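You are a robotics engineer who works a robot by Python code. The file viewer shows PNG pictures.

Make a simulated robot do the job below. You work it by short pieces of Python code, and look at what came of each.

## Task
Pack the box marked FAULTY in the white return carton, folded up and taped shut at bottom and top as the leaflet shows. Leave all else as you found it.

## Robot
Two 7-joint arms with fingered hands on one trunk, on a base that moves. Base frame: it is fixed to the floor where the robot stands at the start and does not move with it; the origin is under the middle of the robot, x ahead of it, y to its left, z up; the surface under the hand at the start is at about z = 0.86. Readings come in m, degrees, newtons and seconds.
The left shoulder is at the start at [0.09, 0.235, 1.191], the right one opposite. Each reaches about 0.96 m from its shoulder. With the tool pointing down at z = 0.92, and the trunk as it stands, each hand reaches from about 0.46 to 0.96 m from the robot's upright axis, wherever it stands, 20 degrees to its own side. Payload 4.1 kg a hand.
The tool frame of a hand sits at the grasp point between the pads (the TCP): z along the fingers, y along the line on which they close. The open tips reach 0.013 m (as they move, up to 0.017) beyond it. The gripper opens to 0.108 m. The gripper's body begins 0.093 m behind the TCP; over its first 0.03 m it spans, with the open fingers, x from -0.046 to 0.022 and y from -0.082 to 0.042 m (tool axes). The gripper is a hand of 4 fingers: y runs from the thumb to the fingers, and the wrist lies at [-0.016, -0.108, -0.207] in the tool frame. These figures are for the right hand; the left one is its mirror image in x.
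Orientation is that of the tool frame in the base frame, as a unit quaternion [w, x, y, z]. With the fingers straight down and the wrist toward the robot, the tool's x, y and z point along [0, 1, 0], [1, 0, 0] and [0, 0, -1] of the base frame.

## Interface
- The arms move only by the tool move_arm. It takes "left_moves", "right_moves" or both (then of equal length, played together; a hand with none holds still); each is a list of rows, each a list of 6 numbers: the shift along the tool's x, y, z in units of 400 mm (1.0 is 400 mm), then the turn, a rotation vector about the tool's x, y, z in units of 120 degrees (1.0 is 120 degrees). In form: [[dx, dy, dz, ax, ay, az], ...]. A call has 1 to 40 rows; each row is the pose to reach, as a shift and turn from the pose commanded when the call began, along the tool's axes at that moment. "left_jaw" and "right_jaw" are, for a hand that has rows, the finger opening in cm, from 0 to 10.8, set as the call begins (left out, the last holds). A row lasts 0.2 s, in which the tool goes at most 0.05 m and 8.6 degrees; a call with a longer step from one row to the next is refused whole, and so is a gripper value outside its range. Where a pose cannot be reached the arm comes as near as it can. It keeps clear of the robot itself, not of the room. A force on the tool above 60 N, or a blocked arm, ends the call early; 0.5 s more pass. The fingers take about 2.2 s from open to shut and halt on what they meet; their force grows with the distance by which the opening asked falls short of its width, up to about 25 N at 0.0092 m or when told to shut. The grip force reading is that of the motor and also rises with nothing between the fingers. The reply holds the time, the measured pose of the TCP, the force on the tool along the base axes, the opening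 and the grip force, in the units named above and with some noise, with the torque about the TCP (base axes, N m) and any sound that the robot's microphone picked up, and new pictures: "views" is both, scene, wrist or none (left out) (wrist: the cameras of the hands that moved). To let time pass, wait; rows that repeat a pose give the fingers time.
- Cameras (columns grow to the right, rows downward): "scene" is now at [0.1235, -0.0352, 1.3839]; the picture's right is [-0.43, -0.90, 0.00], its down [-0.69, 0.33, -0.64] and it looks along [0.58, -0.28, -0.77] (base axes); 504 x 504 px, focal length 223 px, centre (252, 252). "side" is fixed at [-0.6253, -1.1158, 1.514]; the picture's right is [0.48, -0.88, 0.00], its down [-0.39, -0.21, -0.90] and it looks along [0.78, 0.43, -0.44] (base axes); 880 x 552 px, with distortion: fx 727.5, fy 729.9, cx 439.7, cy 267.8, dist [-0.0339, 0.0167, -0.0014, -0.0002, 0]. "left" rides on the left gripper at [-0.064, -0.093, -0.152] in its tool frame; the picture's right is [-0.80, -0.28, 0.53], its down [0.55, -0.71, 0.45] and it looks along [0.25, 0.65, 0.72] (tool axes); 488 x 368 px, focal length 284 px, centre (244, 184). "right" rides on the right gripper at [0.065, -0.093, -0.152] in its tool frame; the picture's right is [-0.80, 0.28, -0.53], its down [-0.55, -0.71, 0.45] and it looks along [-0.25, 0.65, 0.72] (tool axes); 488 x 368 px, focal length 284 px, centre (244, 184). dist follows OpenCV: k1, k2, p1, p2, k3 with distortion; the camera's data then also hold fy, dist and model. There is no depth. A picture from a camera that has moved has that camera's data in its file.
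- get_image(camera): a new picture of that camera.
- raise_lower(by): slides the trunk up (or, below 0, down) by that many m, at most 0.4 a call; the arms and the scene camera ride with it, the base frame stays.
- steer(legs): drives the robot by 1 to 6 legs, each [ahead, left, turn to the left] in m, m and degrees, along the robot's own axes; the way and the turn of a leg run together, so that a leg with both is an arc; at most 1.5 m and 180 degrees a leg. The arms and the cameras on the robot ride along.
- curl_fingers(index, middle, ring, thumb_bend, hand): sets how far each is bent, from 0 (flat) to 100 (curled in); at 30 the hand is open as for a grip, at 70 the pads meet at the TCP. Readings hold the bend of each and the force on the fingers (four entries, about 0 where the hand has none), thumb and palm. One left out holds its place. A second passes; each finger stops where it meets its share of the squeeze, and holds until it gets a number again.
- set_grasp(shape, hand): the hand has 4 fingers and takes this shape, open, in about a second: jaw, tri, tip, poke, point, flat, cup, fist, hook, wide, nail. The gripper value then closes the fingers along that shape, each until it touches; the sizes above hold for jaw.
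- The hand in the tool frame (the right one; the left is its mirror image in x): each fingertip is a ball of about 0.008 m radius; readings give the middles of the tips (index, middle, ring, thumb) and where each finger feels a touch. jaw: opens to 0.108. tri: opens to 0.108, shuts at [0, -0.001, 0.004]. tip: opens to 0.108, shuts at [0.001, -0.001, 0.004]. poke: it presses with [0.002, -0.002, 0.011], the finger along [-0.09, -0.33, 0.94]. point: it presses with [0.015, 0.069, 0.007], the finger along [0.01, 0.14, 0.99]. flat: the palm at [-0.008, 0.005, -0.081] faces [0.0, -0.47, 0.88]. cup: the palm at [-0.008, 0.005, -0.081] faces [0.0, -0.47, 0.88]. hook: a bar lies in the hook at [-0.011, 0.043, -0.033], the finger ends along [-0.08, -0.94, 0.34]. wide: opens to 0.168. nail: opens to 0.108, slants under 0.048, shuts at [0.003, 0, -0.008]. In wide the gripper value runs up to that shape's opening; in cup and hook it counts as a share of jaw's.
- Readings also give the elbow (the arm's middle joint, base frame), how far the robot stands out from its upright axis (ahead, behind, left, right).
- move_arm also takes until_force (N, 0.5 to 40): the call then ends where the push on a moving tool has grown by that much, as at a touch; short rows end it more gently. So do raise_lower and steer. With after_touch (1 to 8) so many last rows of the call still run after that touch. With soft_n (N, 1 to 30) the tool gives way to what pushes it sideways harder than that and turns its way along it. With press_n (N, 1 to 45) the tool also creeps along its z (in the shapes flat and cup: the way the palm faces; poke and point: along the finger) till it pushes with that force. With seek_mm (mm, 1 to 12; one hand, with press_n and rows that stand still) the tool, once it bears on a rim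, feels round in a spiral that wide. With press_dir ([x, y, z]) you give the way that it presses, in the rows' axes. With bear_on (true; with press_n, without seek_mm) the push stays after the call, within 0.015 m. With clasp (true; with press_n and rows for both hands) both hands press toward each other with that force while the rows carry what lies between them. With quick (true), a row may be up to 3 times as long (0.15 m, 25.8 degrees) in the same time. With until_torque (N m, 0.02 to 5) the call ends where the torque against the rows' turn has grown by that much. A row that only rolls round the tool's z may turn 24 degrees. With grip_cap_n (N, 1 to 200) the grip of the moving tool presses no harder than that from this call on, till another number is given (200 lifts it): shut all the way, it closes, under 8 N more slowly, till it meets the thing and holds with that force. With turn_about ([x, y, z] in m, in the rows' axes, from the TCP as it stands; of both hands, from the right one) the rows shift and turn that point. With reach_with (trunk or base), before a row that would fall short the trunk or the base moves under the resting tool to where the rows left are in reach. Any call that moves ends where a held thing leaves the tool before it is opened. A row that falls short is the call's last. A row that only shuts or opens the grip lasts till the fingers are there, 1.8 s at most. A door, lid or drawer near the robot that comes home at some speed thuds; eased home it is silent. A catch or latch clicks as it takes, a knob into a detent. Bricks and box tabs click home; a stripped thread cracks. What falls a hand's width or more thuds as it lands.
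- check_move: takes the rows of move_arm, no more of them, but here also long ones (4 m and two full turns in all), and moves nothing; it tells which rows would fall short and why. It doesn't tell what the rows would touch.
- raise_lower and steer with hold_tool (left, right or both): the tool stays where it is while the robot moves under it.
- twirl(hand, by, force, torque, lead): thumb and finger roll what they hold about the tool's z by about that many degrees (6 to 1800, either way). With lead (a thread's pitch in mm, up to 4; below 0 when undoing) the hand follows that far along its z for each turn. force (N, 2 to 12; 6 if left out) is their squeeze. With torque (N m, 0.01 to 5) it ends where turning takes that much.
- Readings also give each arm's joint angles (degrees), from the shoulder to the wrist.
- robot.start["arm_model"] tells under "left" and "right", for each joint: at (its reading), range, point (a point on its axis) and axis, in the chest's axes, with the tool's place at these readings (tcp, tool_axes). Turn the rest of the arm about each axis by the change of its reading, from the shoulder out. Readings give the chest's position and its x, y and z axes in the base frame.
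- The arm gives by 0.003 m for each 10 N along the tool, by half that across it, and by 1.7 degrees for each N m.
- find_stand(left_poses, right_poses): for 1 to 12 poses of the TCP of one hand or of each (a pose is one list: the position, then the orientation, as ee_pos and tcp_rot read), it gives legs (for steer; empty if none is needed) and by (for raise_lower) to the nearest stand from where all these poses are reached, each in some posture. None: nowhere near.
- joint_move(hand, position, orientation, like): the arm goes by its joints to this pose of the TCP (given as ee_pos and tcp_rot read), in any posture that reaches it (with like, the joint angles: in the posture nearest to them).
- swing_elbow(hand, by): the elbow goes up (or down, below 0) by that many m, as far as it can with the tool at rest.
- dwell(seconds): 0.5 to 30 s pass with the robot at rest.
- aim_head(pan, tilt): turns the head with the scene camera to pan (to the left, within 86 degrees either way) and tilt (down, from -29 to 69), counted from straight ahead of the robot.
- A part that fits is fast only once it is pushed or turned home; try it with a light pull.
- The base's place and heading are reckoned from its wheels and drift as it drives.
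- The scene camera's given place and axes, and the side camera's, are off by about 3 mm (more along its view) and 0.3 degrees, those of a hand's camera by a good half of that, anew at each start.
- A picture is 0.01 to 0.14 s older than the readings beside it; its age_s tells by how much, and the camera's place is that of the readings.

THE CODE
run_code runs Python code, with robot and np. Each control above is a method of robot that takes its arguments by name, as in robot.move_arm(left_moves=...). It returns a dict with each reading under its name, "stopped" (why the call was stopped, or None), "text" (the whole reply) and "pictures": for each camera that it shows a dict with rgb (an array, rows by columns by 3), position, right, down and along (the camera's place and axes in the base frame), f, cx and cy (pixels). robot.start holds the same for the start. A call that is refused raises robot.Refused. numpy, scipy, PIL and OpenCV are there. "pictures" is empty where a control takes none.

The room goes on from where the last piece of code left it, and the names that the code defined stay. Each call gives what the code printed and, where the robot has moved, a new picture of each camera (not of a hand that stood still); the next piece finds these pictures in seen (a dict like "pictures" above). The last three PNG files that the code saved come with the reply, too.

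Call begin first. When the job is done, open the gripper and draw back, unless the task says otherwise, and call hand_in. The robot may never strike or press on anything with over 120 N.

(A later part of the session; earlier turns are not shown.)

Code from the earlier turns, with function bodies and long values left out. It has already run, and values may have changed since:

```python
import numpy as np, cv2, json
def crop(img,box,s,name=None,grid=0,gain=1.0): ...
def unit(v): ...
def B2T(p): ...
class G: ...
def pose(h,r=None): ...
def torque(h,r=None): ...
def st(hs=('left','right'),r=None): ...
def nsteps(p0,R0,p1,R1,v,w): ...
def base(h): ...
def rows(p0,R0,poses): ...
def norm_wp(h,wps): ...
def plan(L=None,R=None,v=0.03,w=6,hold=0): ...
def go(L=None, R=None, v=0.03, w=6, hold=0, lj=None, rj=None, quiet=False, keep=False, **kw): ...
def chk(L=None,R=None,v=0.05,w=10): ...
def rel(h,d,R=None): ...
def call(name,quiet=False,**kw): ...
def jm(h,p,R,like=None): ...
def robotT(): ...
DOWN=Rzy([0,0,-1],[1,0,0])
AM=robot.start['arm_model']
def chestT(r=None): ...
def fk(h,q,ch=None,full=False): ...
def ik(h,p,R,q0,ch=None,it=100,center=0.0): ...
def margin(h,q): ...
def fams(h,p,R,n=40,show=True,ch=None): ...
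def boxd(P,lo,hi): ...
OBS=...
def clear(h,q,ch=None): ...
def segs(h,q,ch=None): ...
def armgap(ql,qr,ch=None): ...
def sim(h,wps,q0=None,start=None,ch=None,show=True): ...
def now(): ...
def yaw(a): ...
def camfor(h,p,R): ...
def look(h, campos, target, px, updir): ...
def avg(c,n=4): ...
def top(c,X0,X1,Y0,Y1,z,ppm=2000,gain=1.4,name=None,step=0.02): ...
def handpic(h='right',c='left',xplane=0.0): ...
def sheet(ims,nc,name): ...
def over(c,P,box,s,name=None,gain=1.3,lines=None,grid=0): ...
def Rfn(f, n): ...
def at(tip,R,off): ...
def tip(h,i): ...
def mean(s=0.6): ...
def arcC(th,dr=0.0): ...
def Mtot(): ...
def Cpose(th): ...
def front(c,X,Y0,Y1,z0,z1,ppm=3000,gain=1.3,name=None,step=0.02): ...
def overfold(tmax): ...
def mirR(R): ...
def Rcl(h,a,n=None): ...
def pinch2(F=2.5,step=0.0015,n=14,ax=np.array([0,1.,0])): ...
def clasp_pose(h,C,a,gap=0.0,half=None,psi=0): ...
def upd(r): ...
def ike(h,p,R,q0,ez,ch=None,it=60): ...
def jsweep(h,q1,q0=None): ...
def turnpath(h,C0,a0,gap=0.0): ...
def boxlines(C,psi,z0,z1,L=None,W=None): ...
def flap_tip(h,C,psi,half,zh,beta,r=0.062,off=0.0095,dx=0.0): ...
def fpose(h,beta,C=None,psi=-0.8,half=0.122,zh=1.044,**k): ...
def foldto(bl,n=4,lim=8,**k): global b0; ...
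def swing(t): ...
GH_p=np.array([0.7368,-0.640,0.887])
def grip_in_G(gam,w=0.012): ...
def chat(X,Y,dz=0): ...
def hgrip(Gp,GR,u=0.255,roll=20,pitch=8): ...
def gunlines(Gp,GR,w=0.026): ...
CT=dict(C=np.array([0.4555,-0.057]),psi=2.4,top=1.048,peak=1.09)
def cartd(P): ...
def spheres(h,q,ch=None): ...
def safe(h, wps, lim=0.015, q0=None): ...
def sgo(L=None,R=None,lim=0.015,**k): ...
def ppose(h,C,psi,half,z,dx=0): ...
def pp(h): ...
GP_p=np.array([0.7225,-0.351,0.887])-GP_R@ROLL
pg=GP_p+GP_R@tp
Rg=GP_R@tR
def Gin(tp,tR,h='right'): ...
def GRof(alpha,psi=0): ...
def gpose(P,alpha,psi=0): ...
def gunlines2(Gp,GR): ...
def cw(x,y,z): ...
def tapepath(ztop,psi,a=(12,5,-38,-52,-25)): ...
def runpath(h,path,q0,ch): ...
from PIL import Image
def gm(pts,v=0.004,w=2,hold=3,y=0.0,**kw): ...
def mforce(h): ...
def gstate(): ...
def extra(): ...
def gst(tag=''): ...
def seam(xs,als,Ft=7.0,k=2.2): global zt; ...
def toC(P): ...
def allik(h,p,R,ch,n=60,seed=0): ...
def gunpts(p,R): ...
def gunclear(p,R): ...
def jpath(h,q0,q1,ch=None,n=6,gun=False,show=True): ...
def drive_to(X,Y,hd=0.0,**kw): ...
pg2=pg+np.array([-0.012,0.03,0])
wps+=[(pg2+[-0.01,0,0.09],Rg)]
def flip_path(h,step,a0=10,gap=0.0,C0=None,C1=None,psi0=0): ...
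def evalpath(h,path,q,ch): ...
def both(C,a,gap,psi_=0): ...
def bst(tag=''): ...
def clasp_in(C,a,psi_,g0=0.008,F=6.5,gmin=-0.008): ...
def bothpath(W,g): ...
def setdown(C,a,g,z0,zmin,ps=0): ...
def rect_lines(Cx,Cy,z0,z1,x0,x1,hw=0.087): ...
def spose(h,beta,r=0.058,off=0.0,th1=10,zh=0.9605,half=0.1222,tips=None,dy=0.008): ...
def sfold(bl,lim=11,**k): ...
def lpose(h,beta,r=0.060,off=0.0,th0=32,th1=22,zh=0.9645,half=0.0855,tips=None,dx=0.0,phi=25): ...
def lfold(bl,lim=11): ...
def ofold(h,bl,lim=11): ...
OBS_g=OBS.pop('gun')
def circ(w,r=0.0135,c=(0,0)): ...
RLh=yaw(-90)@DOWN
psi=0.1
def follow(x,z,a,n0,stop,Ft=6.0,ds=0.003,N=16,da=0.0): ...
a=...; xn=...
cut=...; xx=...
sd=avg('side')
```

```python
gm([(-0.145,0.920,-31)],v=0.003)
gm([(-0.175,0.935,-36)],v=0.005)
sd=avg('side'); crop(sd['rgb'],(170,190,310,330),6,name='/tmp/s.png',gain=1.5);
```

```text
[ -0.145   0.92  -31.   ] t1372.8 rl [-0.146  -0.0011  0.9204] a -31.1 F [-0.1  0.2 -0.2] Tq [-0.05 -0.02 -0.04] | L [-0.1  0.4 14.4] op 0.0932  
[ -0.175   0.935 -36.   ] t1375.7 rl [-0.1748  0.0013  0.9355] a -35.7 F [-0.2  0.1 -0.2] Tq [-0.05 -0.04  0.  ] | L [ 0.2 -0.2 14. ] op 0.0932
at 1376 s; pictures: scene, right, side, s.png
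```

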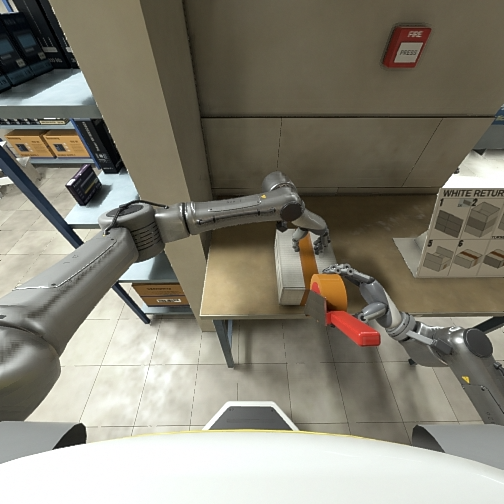

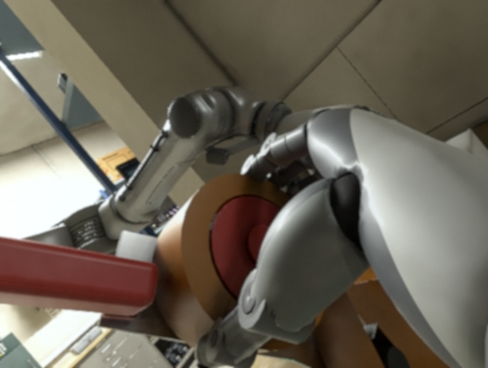

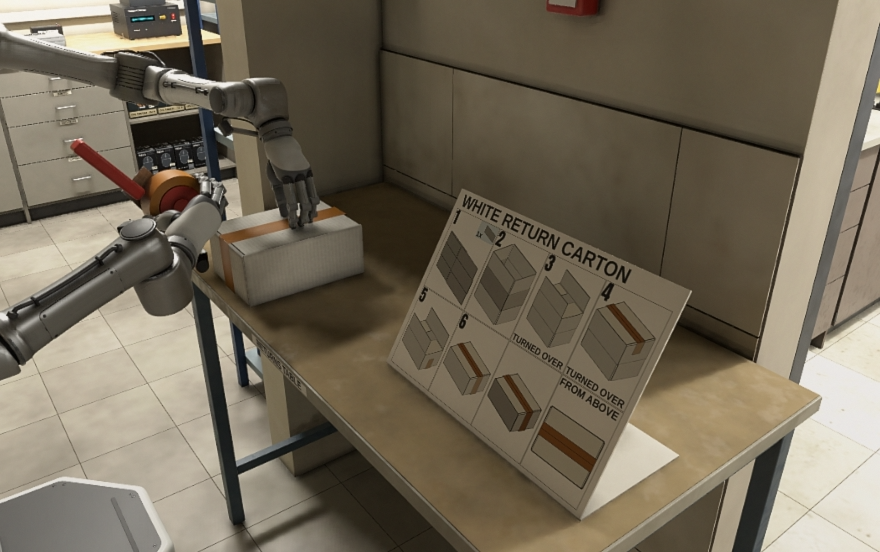

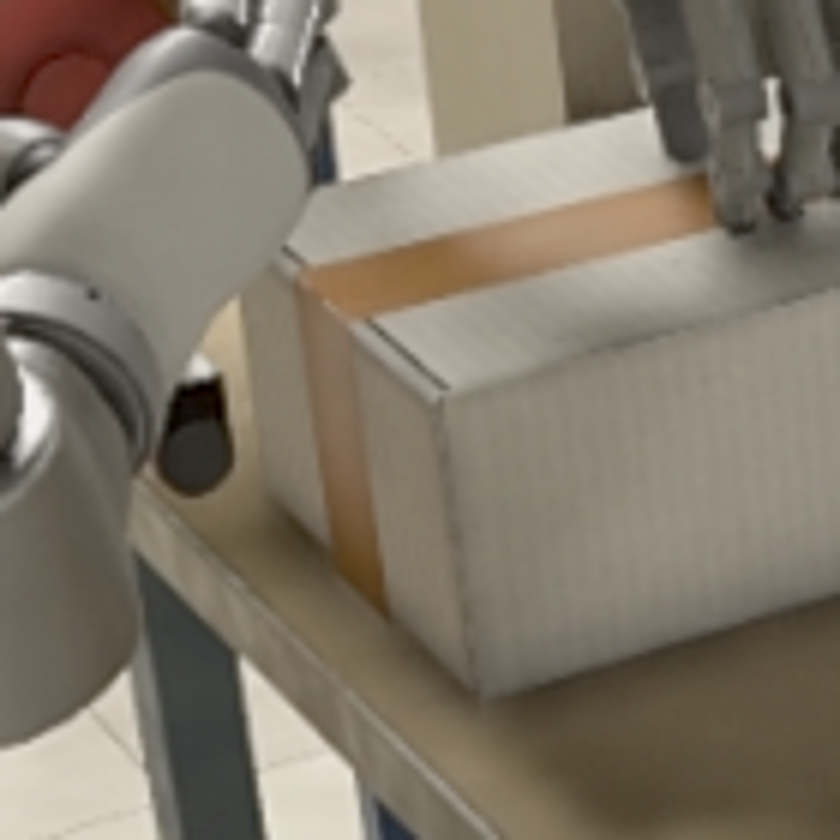

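```python
go(L=rel('left',[0,0,0.02]),v=0.003,keep=True,hold=2,quiet=True); gst('lifted')
go(L=[(cw(0.012,0.03,1.015),RLh),(cw(-0.03,0.09,1.035),RLh),(cw(-0.08,0.16,1.065),yaw(-75)@DOWN)],v=0.015,quiet=True); now()
gm([(-0.175,0.99,-36),(-0.13,1.03,-28),(-0.02,1.06,-8)],v=0.015,w=3)
CT['peak']=0.965; now(); print(G.last['right_joint angles'])
sd=avg('side'); crop(sd['rgb'],(190,130,400,330),4.5,name='/tmp/s.png',gain=1.4)
sc=avg('scene'); crop(sc['rgb'],(250,170,410,330),6,name='/tmp/c.png',gain=1.2);
```

```text
lifted t1378.0 rl [-0.1743  0.0011  0.9352] a -35.7 F [-0.2 -0.2 -0.2] Tq [-0.06 -0.08  0.  ] | L [0.1 0.1 0. ] op 0.0932  
clear [('left', (0.118, 'lwall', 'fore')), ('right', (0.076, 'carton', 'hand'))] gap 0.25
[-0.02  1.06 -8.  ] t1387.8 rl [-0.0201  0.001   1.0597] a -7.7 F [ 0.3  0.4 -0.3] Tq [-0.04 -0.01 -0.01] | L [-0.1  0.1 -0.2] op 0.0932  
clear [('left', (0.119, 'lwall', 'fore')), ('right', (0.179, 'carton', 'hand'))] gap 0.216
[33.5, 77.0, -39.4, 122.2, 132.9, -4.8, 41.6]
at 1388 s; pictures: scene, right, left, side, s.png, c.png
```

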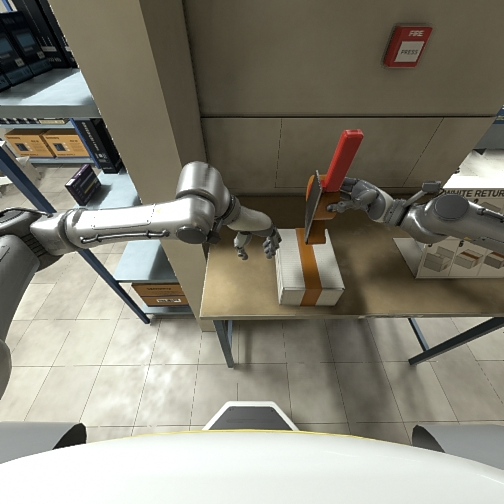

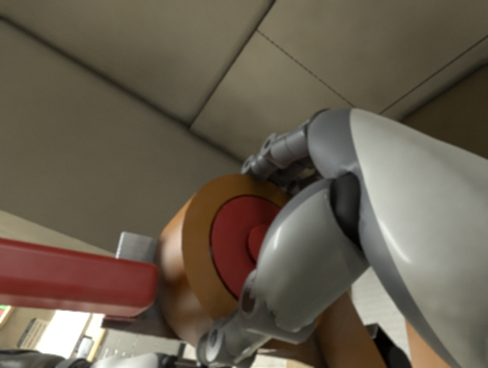

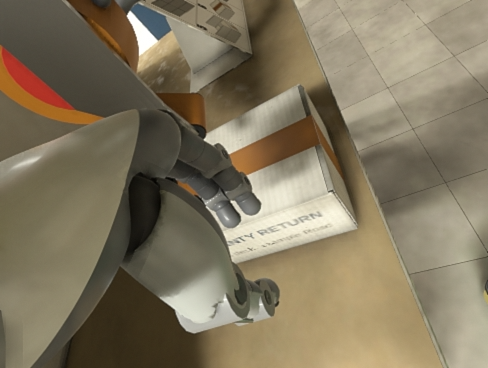

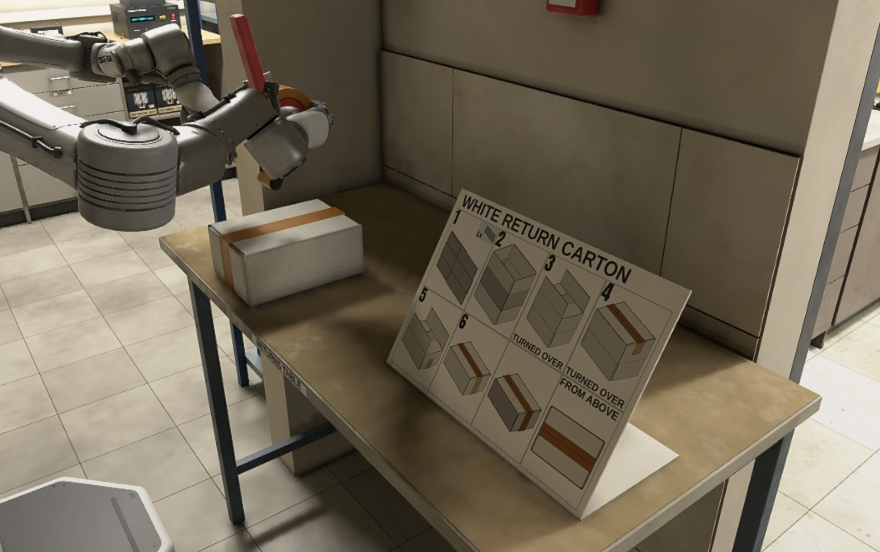

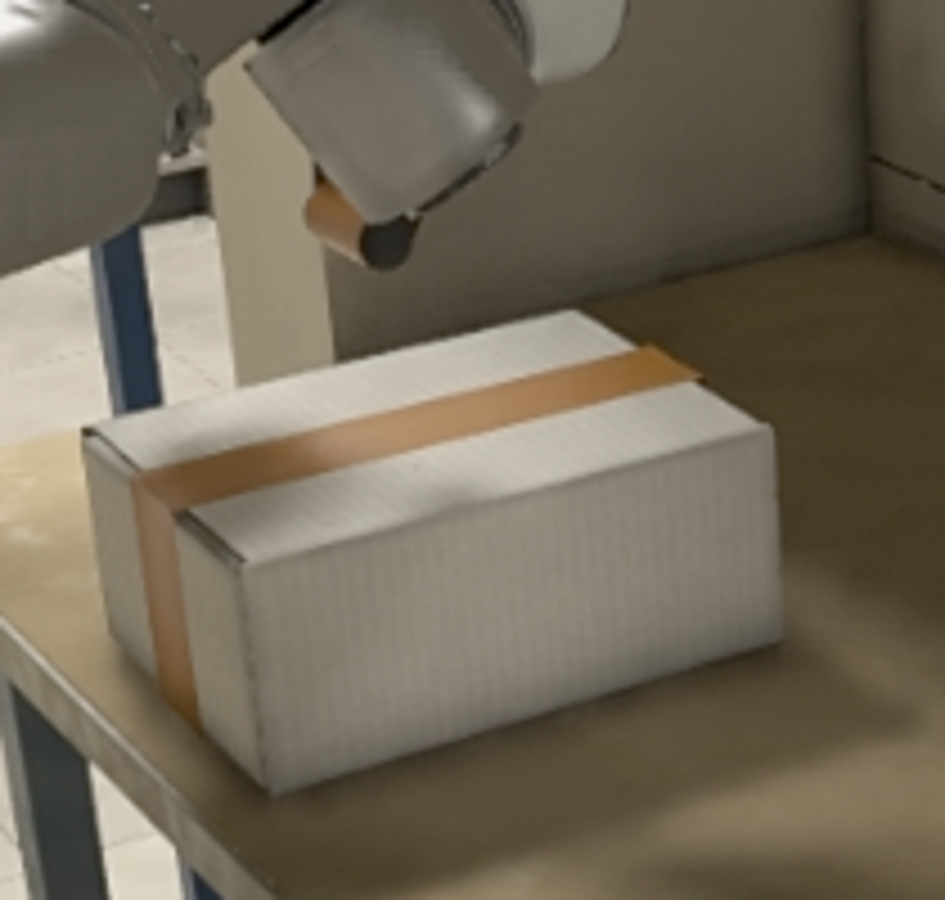

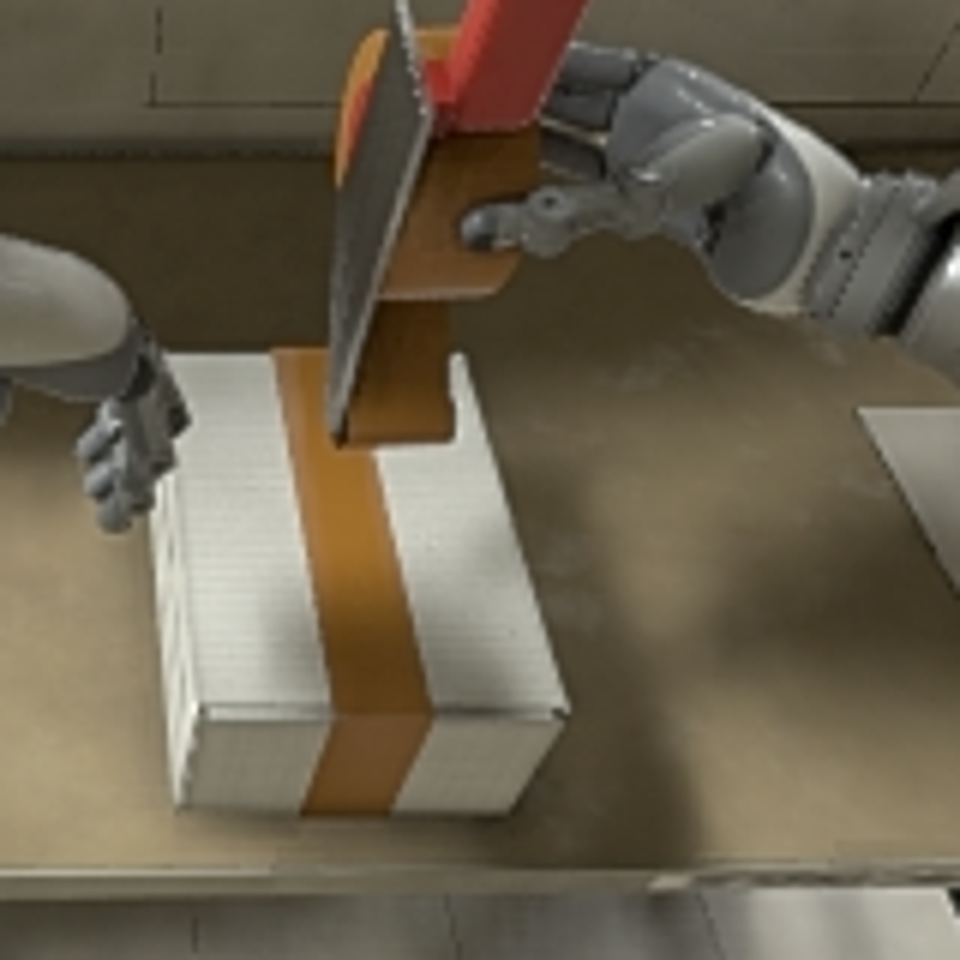

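```python
call('swing_elbow',quiet=True,hand='right',by=-0.06); print(G.last['right_joint angles'])
call('raise_lower',quiet=True,by=float(1.395-chestT()[0][2]))
drive_to(-0.11,-0.036,0.6); now()
go(L=(np.array([0.39,0.13,1.15]),yaw(-60)@DOWN),v=0.025,quiet=True); now(); st()
print(GP_p,GH_p)
pgp=pg.copy()
wps2=[(p.copy(),R) for p,R in wps[:8]]+[(pgp+[-0.01,0.005,0.09],Rg)]
print([gunclear(p,R) for p,R in wps2])
sim('right',wps2+[(pgp,Rg)]);
```

```text
[23.2, 69.4, -29.6, 124.4, 93.9, -10.1, 73.5]
robot [-0.1105 -0.0288  0.5   ] None []
clear [('left', (0.12, 'lwall', 'fore')), ('right', (0.154, 'leaflet', 'fore'))] gap 0.215
clear [('left', (0.105, 'lwall', 'fore')), ('right', (0.155, 'leaflet', 'fore'))] gap 0.384
t 1395.5 stopped: None
  left p [0.3875 0.1315 1.1489] z [-0. -0. -1.] y [ 0.5  -0.86  0.  ] F [-0.9 -0.1  0.2] Tq [0.01 0.   0.02] open 0.0463 grip 0.1 ff [0.1, 0.1, 0.0, 0.0, 0.0, 0.0]
     q [47.8, 69.0, -52.5, 138.4, 67.5, -57.1, 19.0] elbow [0.172 0.527 1.338]
  right p [ 0.4883 -0.2087  1.2708] z [-0.01  1.   -0.  ] y [ 0.99  0.01 -0.13] F [ 1.1  0.2 -4.7] Tq [-0.06 -0.06  0.02] open 0.0933 grip 24.7 ff [19.8, 14.2, 3.7, 0.0, 37.5, 0.1]
     q [23.0, 69.2, -29.4, 124.4, 93.6, -10.2, 73.6] elbow [ 0.096 -0.612  1.278]
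  | right_touch: [[0.0081, 0.0454, 0.0043], [-0.0096, 0.05, 0.0044], [-0.0261, 0.0484, 0.0012], [-0.0055, -0.0557, -0.0148]]
  | left joints allow a turn about the tool's z of: [210.0, -30.0]
[ 0.6512 -0.4498  0.887 ] [ 0.7368 -0.64    0.887 ]
[(0.143, 'carton'), (0.136, 'carton'), (0.139, 'carton'), (0.133, 'leaflet'), (0.097, 'leaflet'), (0.072, 'leaflet'), (0.061, 'leaflet'), (0.055, 'leaflet'), (0.091, 'table')]
right q [ 25.  62. -24. 116. 109. -29.  52.] margin 24 err 0.0 clear (0.119, 'leaflet', 'fore') elb [ 0.12 -0.59  1.25]
right q [ 32.  62. -30. 113. 104. -37.  54.] margin 30 err 0.0 clear (0.118, 'leaflet', 'fore') elb [ 0.15 -0.58  1.26]
right q [ 39.  62. -36. 110.  98. -44.  58.] margin 33 err 0.0 clear (0.12, 'leaflet', 'fore') elb [ 0.18 -0.57  1.28]
right q [ 45.  61. -43. 107.  90. -52.  61.] margin 36 err 0.0 clear (0.126, 'leaflet', 'fore') elb [ 0.2  -0.56  1.3 ]
right q [ 51.  58. -49. 101.  80. -58.  64.] margin 40 err 0.0 clear (0.133, 'leaflet', 'fore') elb [ 0.23 -0.54  1.31]
right q [ 57.  54. -56.  94.  69. -64.  68.] margin 46 err 0.0 clear (0.137, 'leaflet', 'fore') elb [ 0.26 -0.51  1.31]
right q [ 61.  50. -63.  88.  56. -68.  73.] margin 47 err 0.0 clear (0.14, 'leaflet', 'fore') elb [ 0.29 -0.48  1.32]
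right q [ 64.  47. -69.  85.  41. -72.  80.] margin 43 err 0.0 clear (0.144, 'leaflet', 'fore') elb [ 0.3  -0.46  1.32]
right q [ 59.  40. -71.  64.  39. -55.  74.] margin 47 err 0.0 clear (0.052, 'leaflet', 'fore') elb [ 0.3  -0.43  1.27]
right q [ 56.  29. -74.  41.  39. -42.  70.] margin 39 err 0.0 clear (0.031, 'leaflet', 'fore') elb [ 0.3  -0.37  1.22]
at 1396 s; pictures: scene, right, left, side
```

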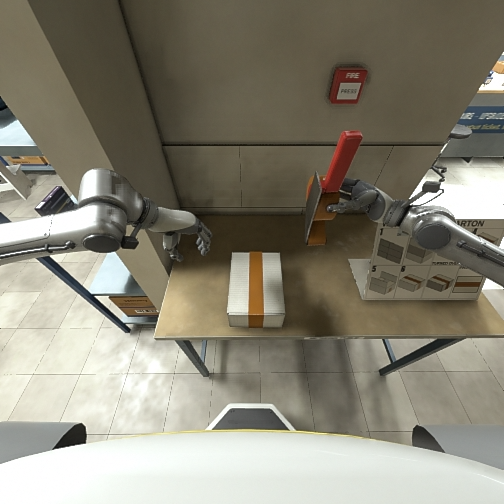

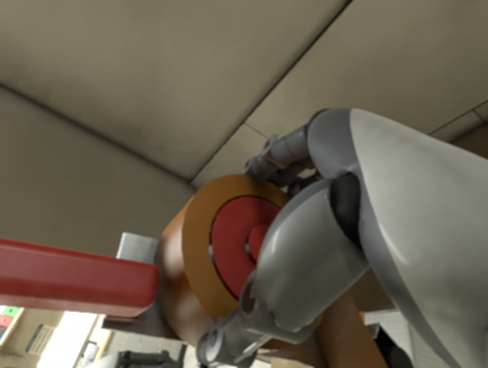

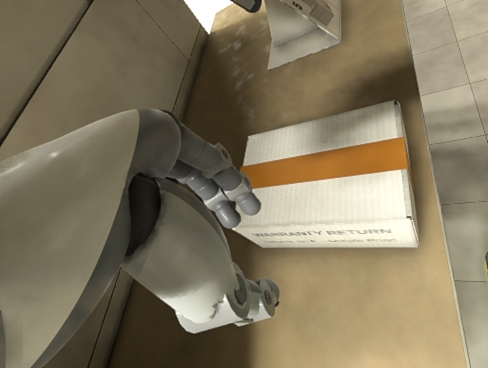

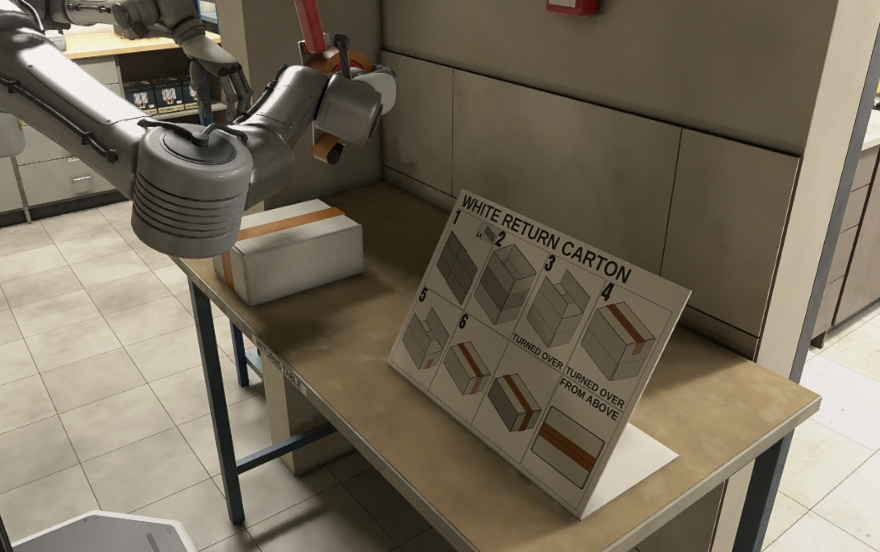

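```python
pgp=pg2+np.array([0.006,-0.008,0])
go(R=wps2[:8],v=0.02,w=5,quiet=True); now(); print(G.last['right_joint angles'],G.last['stopped'],B2T(G.last['right_elbow']))
ez=B2T(G.last['right_elbow'])[2]
if ez<1.35: call('swing_elbow',quiet=True,hand='right',by=float(1.37-ez)); G.cmd['right']=None; print(G.last['right_joint angles'])
go(R=[(pgp+[-0.01,0.005,0.09],Rg),(pgp+[0,0,0.025],Rg)],v=0.015,quiet=True,keep=True); now(); print(G.last['right_joint angles'],G.last['stopped'])
z=0.908
go(R=(np.r_[pgp[:2],z],Rg),v=0.003,keep=True,quiet=True,hold=3,until_force=4); print(mforce('right'),G.last['stopped'])
while z>0.892 and mforce('right')[2]<-0.5:
    z-=0.0015
    go(R=(np.r_[pgp[:2],z],Rg),keep=True,quiet=True,hold=3); print(round(z,4),pose('right')[0],mforce('right').round(1),torque('right').round(2))
go(R=rel('right',[0,0,0]),keep=True,hold=6,rj=11.2,quiet=True); print(mforce('right'),G.last['right_opening'],G.last['right_finger forces'])
go(R=rel('right',[0,0,0]),keep=True,hold=6,rj=13,quiet=True); print(mforce('right'),G.last['right_opening'],G.last['right_finger forces'])
go(R=rel('right',[0,0,0.09]),v=0.012,quiet=True,until_force=3); st(['right']); now()
rc=avg('right'); top(rc,0.60,0.80,-0.46,-0.12,0.905,ppm=2800,gain=1.8,name='/tmp/t1.png');
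```

```text
clear [('left', (0.105, 'lwall', 'fore')), ('right', (0.146, 'leaflet', 'fore'))] gap 0.331
[64.3, 47.6, -69.4, 85.6, 41.8, -72.2, 80.4] None [ 0.2974 -0.4645  1.3231]
[71.9, 50.1, -83.2, 86.3, 46.6, -65.5, 87.5]
clear [('left', (0.105, 'lwall', 'fore')), ('right', (0.047, 'leaflet', 'fore'))] gap 0.383
[60.9, 34.8, -86.6, 53.7, 41.7, -44.5, 82.1] None
[-0.0141 -0.0173 -4.22  ] None
0.9065 [ 0.7182 -0.32    0.9053] [ 0.2 -0.  -4.1] [ 0.01 -0.09 -0.02]
0.905 [ 0.72   -0.3214  0.9048] [-0.2  0.3 -4.2] [ 0.03 -0.04  0.  ]
0.9035 [ 0.7195 -0.3212  0.9026] [ 0.  -0.2 -4.5] [-0.01 -0.05  0.01]
0.902 [ 0.7201 -0.3226  0.9023] [-0.1  0.2 -4. ] [-0.01 -0.07  0.02]
0.9005 [ 0.7194 -0.3218  0.8999] [-0.1  0.1 -2.5] [ 0.01 -0.03 -0.02]
0.899 [ 0.7195 -0.3217  0.8998] [-0.7 -0.3  0.2] [-0.03 -0.08  0.01]
[-1.9575  0.7209  0.41  ] 0.1134 [0.1, 0.0, 0.0, 0.0, 2.9, 0.1]
[-0.2438  0.2742  0.28  ] 0.1307 [0.0, 0.0, 0.0, 0.0, 0.0, 0.0]
t 1425.6 stopped: None
  right p [ 0.7157 -0.3222  0.9885] z [-0.  0. -1.] y [ 0.93 -0.36 -0.  ] F [ 0.7 -0.   0.1] Tq [ 0.   -0.01  0.01] open 0.1307 grip 0.0 ff [0.0, 0.1, 0.1, 0.0, 0.0, 0.0]
     q [63.9, 41.6, -83.6, 65.8, 42.8, -52.2, 81.9] elbow [ 0.305 -0.435  1.302]
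  | right joints allow a turn about the tool's z of: [50.0, -40.0]
clear [('left', (0.105, 'lwall', 'fore')), ('right', (0.068, 'leaflet', 'fore'))] gap 0.378
at 1426 s; pictures: scene, right, side, t1.png
```

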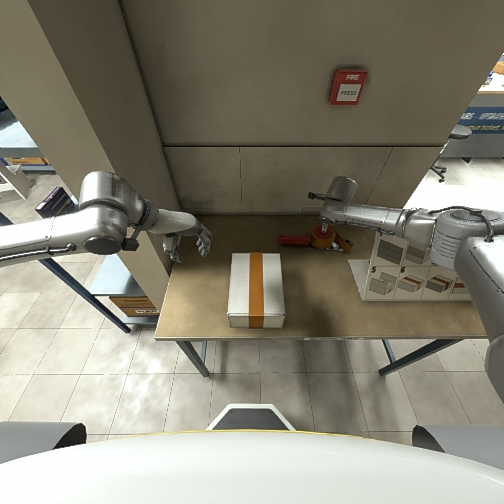

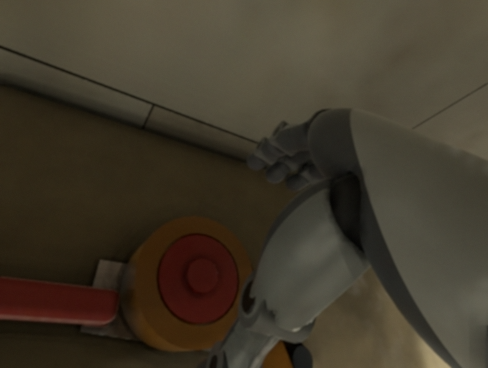

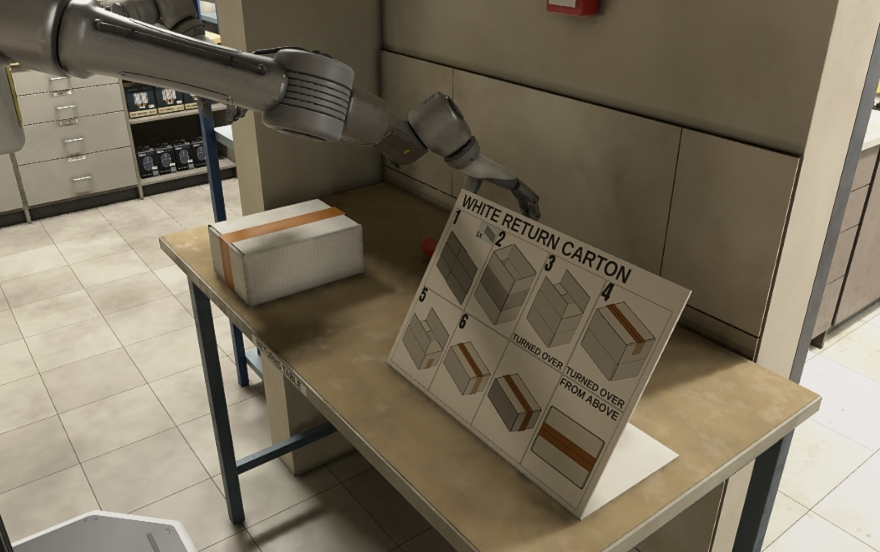

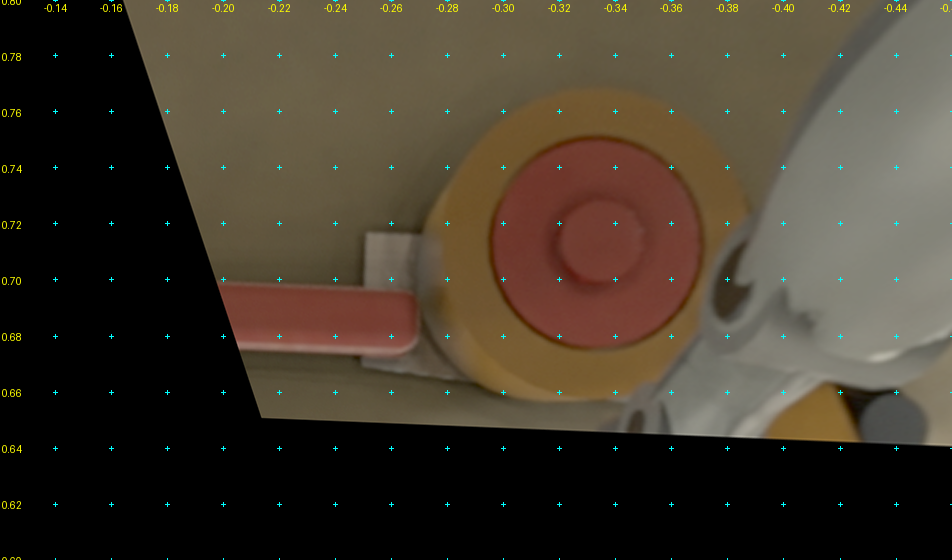

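```python
for c in ['scene','side','right']:
    a=avg(c,3); Image.fromarray(a['rgb']).resize((a['rgb'].shape[1]*2,a['rgb'].shape[0]*2)).save(f'/tmp/v_{c}.png')
print(pose('right'),pose('left'),robotT(),chestT())
print(now())
print(OBS)
print(OBS_g)
```

```text
(array([ 0.7157, -0.3222,  0.9885]), array([[ 0.3647,  0.9311, -0.0043],
       [ 0.9311, -0.3647,  0.0013],
       [-0.0003, -0.0045, -1.    ]])) (array([0.3876, 0.1309, 1.15  ]), array([[ 0.8646,  0.5024, -0.0044],
       [ 0.5024, -0.8646, -0.0045],
       [-0.0061,  0.0017, -1.    ]])) (np.float64(-0.11057524733075615), np.float64(-0.028644627380053463), 0.5) (array([-0.1061, -0.0297,  1.4005]), array([[ 0.9999, -0.0087,  0.0044],
       [ 0.0087,  1.    ,  0.0003],
       [-0.0044, -0.0003,  1.    ]]))
clear [('left', (0.105, 'lwall', 'fore')), ('right', (0.068, 'leaflet', 'fore'))] gap 0.378
None
{'table': <function <lambda> at 0x7f78ba5e9da0>, 'back': <function <lambda> at 0x7f78ba5e9e40>, 'alarm': <function <lambda> at 0x7f78ba5e9ee0>, 'lwall': <function <lambda> at 0x7f78ba5e9d00>, 'shelf': <function <lambda> at 0x7f78ba5e9c60>, 'leaflet': <function <lambda> at 0x7f78ba5e9f80>, 'carton': <function cartd at 0x7f78ba5e9760>}
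<function <lambda> at 0x7f78ba526200>
at 1426 s; pictures: v_scene.png, v_side.png, v_right.png
```

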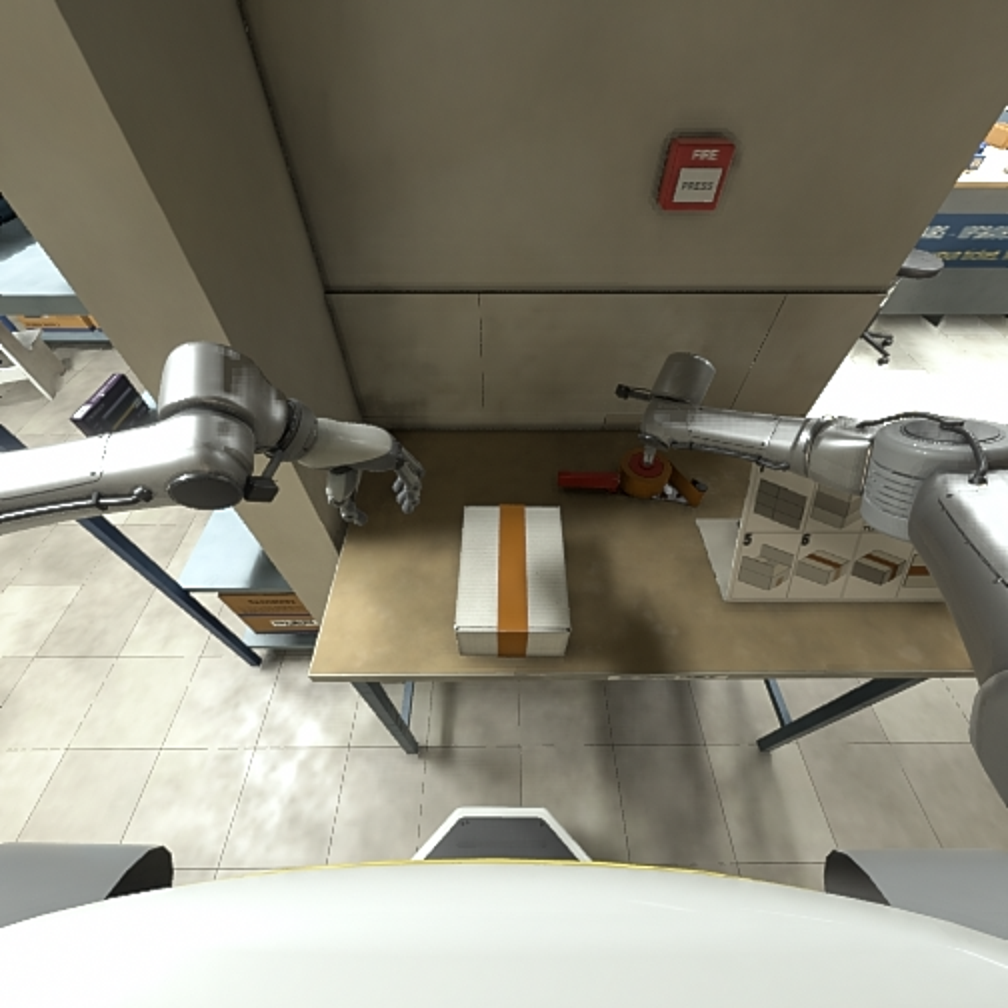

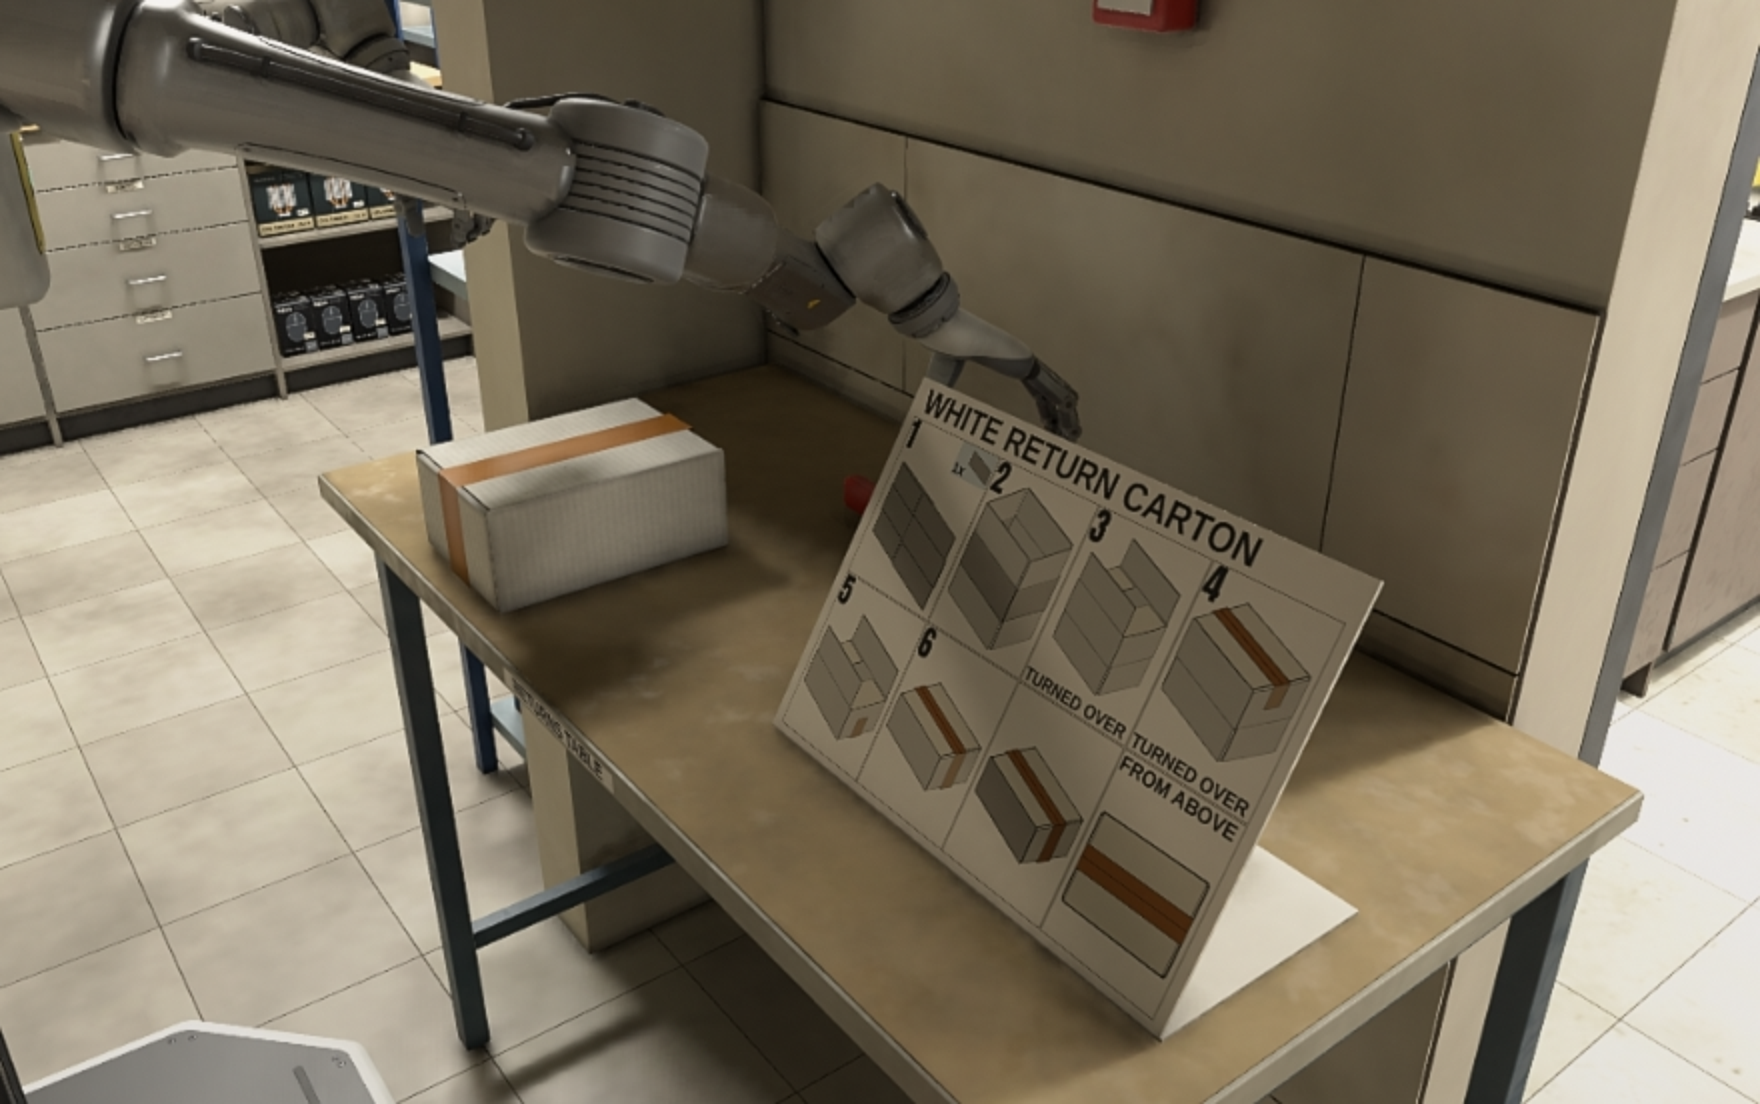

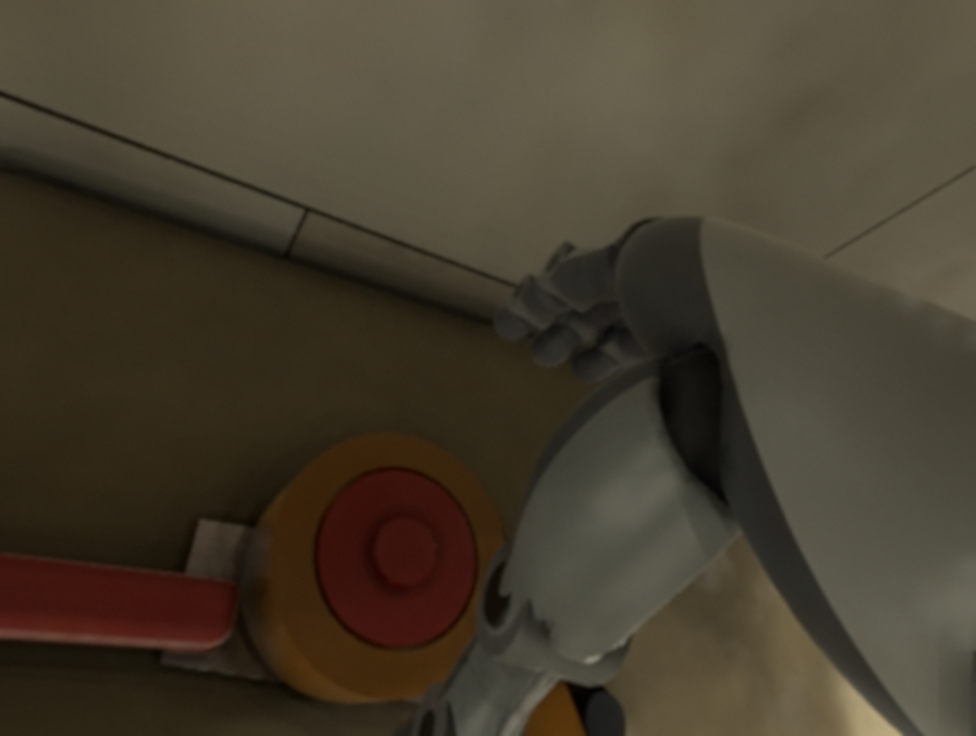

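```python
import time
rng=np.random.default_rng(1)
tgt=np.array([[0.553,-0.041,0.955],[0.553,-0.041,0.87]])
res={}
for h in ['right','left']:
    q0=np.array(G.last[h+'_joint angles'],float); lim=np.array(AM[h]['range']); out=[]
    t0=time.time()
    while time.time()-t0<25:
        q=np.clip(q0+rng.normal(0,1,7)*np.array([20,20,30,25,50,35,45]),lim[:,0]+8,lim[:,1]-8)
        p,R=fk(h,q); c=camfor(h,p,R); cp=c['position']
        if cp[0]<0.63 or cp[2]>1.22: continue
        d=tgt-cp; z=d@c['along']
        if (z<0.05).any(): continue
        u=244+284*(d@c['right'])/z; v=184+284*(d@c['down'])/z
        if h=='left': u=488-u
        if (u<15).any() or (u>230).any() or (v<15).any() or (v>353).any(): continue
        cl=clear(h,q)
        if cl[0]<0.04: continue
        face=-unit(d.mean(0))[0]
        out.append((np.abs(q-q0).max(),face,q,p,cp,cl))
    out.sort(key=lambda x:x[0]-150*x[1]); res[h]=out
    print(h,q0,len(out))
    for o in out[:8]: print(round(o[0]),round(o[1],2),o[2].round(0),o[3].round(3),o[4].round(3),o[5])
print(AM['right']['range'])
```

```text
right [ 63.9  41.6 -83.6  65.8  42.8 -52.2  81.9] 33
45 0.48 [ 57.  27. -54.  59.  88. -76. 102.] [ 0.595 -0.091  0.975] [ 0.686 -0.163  1.125] (0.062, 'carton', 'hand')
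37 0.42 [ 61.  17. -69.  59.  57. -89.  99.] [ 0.577 -0.105  0.928] [ 0.635 -0.029  1.092] (0.046, 'carton', 'hand')
24 0.28 [ 71.  29. -75.  65.  67. -77.  66.] [ 0.64  -0.152  1.03 ] [ 0.637 -0.073  1.202] (0.158, 'back', 'hand')
33 0.33 [ 66.  25. -68.  60.  76. -65.  69.] [ 0.631 -0.072  0.993] [ 0.647 -0.061  1.182] (0.124, 'carton', 'hand')
50 0.44 [ 68.  27. -74.  60.  93. -95. 106.] [ 0.531 -0.132  0.986] [ 0.662 -0.11   1.122] (0.077, 'carton', 'hand')
61 0.47 [ 86.  14. -99.  45. 103. -90. 107.] [ 0.593 -0.093  1.036] [ 0.697 -0.03   1.181] (0.142, 'carton', 'hand')
65 0.48 [ 64.  21. -69.  38. 107. -80.  66.] [ 0.551 -0.108  0.944] [ 0.667 -0.146  1.09 ] (0.045, 'carton', 'hand')
38 0.3 [ 68.  29. -79.  70.  81. -64.  91.] [ 0.591 -0.065  0.977] [ 0.632 -0.054  1.162] (0.08, 'carton', 'hand')
left [ 47.2  68.9 -52.7 138.4  66.8 -56.9  19. ] 0
[[-66.0, 170.0], [-23.0, 147.0], [-147.0, 147.0], [2.0, 144.0], [-164.0, 164.0], [-115.0, 115.0], [-172.0, 172.0]]
at 1426 s; pictures: none, as the robot has not moved
```

```python
h='right'
q0=np.array(G.last[h+'_joint angles'],float)
p0,R0=base(h)
for qq in [[66,24,-66,56,90,-78,104],[70,20,-75,52,90,-82,106]]:
    p,R=fk(h,np.array(qq,float)); c=camfor(h,p,R)
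    d=tgt-c['position']; z=d@c['along']
    print(p.round(3),c['position'].round(3),244+284*(d@c['right'])/z,184+284*(d@c['down'])/z,clear(h,np.array(qq,float)))
    sim(h,[(p0+[0,0.02,0.05],R0),(p,R)])
```

```text
[ 0.595 -0.065  0.989] [ 0.691 -0.099  1.149] [233.7904 228.4236] [270.0086 221.3829] (0.075, 'carton', 'hand')
right q [ 67.  43. -81.  71.  45. -58.  81.] margin 57 err 0.0 clear (0.086, 'leaflet', 'fore') elb [ 0.32 -0.43  1.32]
right q [ 65.  24. -64.  56.  88. -79. 104.] margin 36 err 0.0 clear (0.075, 'carton', 'hand') elb [ 0.34 -0.32  1.27]
[ 0.58  -0.068  0.971] [ 0.684 -0.066  1.13 ] [216.8216 199.5448] [278.2093 227.732 ] (0.064, 'carton', 'hand')
right q [ 67.  43. -81.  71.  45. -58.  81.] margin 57 err 0.0 clear (0.086, 'leaflet', 'fore') elb [ 0.32 -0.43  1.32]
right q [ 67.  19. -69.  52.  84. -85. 106.] margin 30 err 0.0 clear (0.064, 'carton', 'hand') elb [ 0.34 -0.28  1.28]
at 1426 s; pictures: none, as the robot has not moved
```

```python
p,R=fk(h,np.array([70,20,-75,52,90,-82,106],float))
best=None
for px in [(150,220),(170,200),(180,230)]:
  for cp in [(0.69,-0.07,1.14),(0.70,-0.08,1.13),(0.70,-0.04,1.13)]:
    pp,RR=look(h,np.array(cp),[0.553,-0.041,0.915],px,R[:,1])
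    r=evalpath(h,[(p0,R0),(p0+[0,0.02,0.05],R0),(pp,RR)],q0,None)
    print(px,cp,pp.round(3),r[0].round(0),r[1:])
```

```text
(150, 220) (0.69, -0.07, 1.14) [ 0.564 -0.097  1.001] [ 73.  15. -72.  38.  92. -96.  90.] (19, 52, np.float64(0.0), (0.066, 'leaflet', 'fore'))
(150, 220) (0.7, -0.08, 1.13) [ 0.567 -0.1    0.996] [ 73.  11. -69.  26.  91. -98.  82.] (17, 52, np.float64(0.005), (0.066, 'leaflet', 'fore'))
(150, 220) (0.7, -0.04, 1.13) [ 0.572 -0.089  0.999] [ 76.   9. -76.  30.  91. -99.  82.] (16, 52, np.float64(0.017), (0.066, 'leaflet', 'fore'))
(170, 200) (0.69, -0.07, 1.14) [ 0.558 -0.081  1.004] [ 72.  15. -70.  39.  95. -96.  91.] (19, 52, np.float64(0.0), (0.066, 'leaflet', 'fore'))
(170, 200) (0.7, -0.08, 1.13) [ 0.561 -0.084  1.001] [ 73.  10. -65.  26.  92. -99.  84.] (16, 52, np.float64(0.005), (0.066, 'leaflet', 'fore'))
(170, 200) (0.7, -0.04, 1.13) [ 0.564 -0.074  1.002] [  75.    9.  -71.   29.   91. -101.   84.] (14, 52, np.float64(0.017), (0.066, 'leaflet', 'fore'))
(180, 230) (0.69, -0.07, 1.14) [ 0.572 -0.081  0.992] [ 71.  18. -70.  45.  90. -91.  98.] (24, 52, np.float64(0.0), (0.066, 'leaflet', 'fore'))
(180, 230) (0.7, -0.08, 1.13) [ 0.574 -0.084  0.988] [ 72.  13. -69.  32.  92. -92.  90.] (23, 52, np.float64(0.0), (0.066, 'leaflet', 'fore'))
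(180, 230) (0.7, -0.04, 1.13) [ 0.577 -0.073  0.989] [ 75.   9. -74.  29.  90. -95.  86.] (19, 52, np.float64(0.01), (0.066, 'leaflet', 'fore'))
at 1426 s; pictures: none, as the robot has not moved
```

```python
pp,RR=look(h,np.array((0.69,-0.07,1.14)),[0.553,-0.041,0.915],(180,230),R[:,1])
pp=pp+[0,0,0.005]
go(R=[(p0+[0,0.02,0.05],R0)],v=0.025,w=5,rj=9)
go(R=[(pp,RR)],v=0.025,w=5)
print(now())
a=avg('right',5)
crop(a,(0,0,488,368),2,'/tmp/far.png',gain=1.5)
```

```text
t 1427.5 stopped: None
  right p [ 0.7184 -0.3021  1.0381] z [-0.  0. -1.] y [ 0.93 -0.36 -0.  ] F [-0.2  0.1  1.2] Tq [-0.02 -0.01 -0.02] open 0.0913 grip 2.6 ff [0.0, 0.0, 0.0, 0.1, 0.0, 0.0]
     q [67.9, 43.3, -82.8, 71.0, 45.4, -57.6, 82.0] elbow [ 0.311 -0.436  1.33 ]
  | right joints allow a turn about the tool's z of: [50.0, -40.0]
  err right [ 0.0027  0.0002 -0.0004] 0.2
t 1431.4 stopped: None
  right p [ 0.5725 -0.0817  0.9954] z [-0.55  0.55 -0.63] y [ 0.2  -0.65 -0.74] F [-0.6  0.4  0.3] Tq [ 0.02 -0.01 -0.03] open 0.0889 grip 0.0 ff [0.0, 0.0, 0.0, 0.0, 0.1, 0.0]
     q [70.2, 18.8, -68.2, 48.1, 88.5, -92.0, 99.3] elbow [ 0.346 -0.276  1.294]
  | right joints allow a turn about the tool's z of: [0.0, -120.0]
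  err right [ 0.0006 -0.001  -0.0016] 0.2
clear [('left', (0.105, 'lwall', 'fore')), ('right', (0.084, 'carton', 'hand'))] gap 0.245
None
at 1431 s; pictures: scene, right, side, far.png
```

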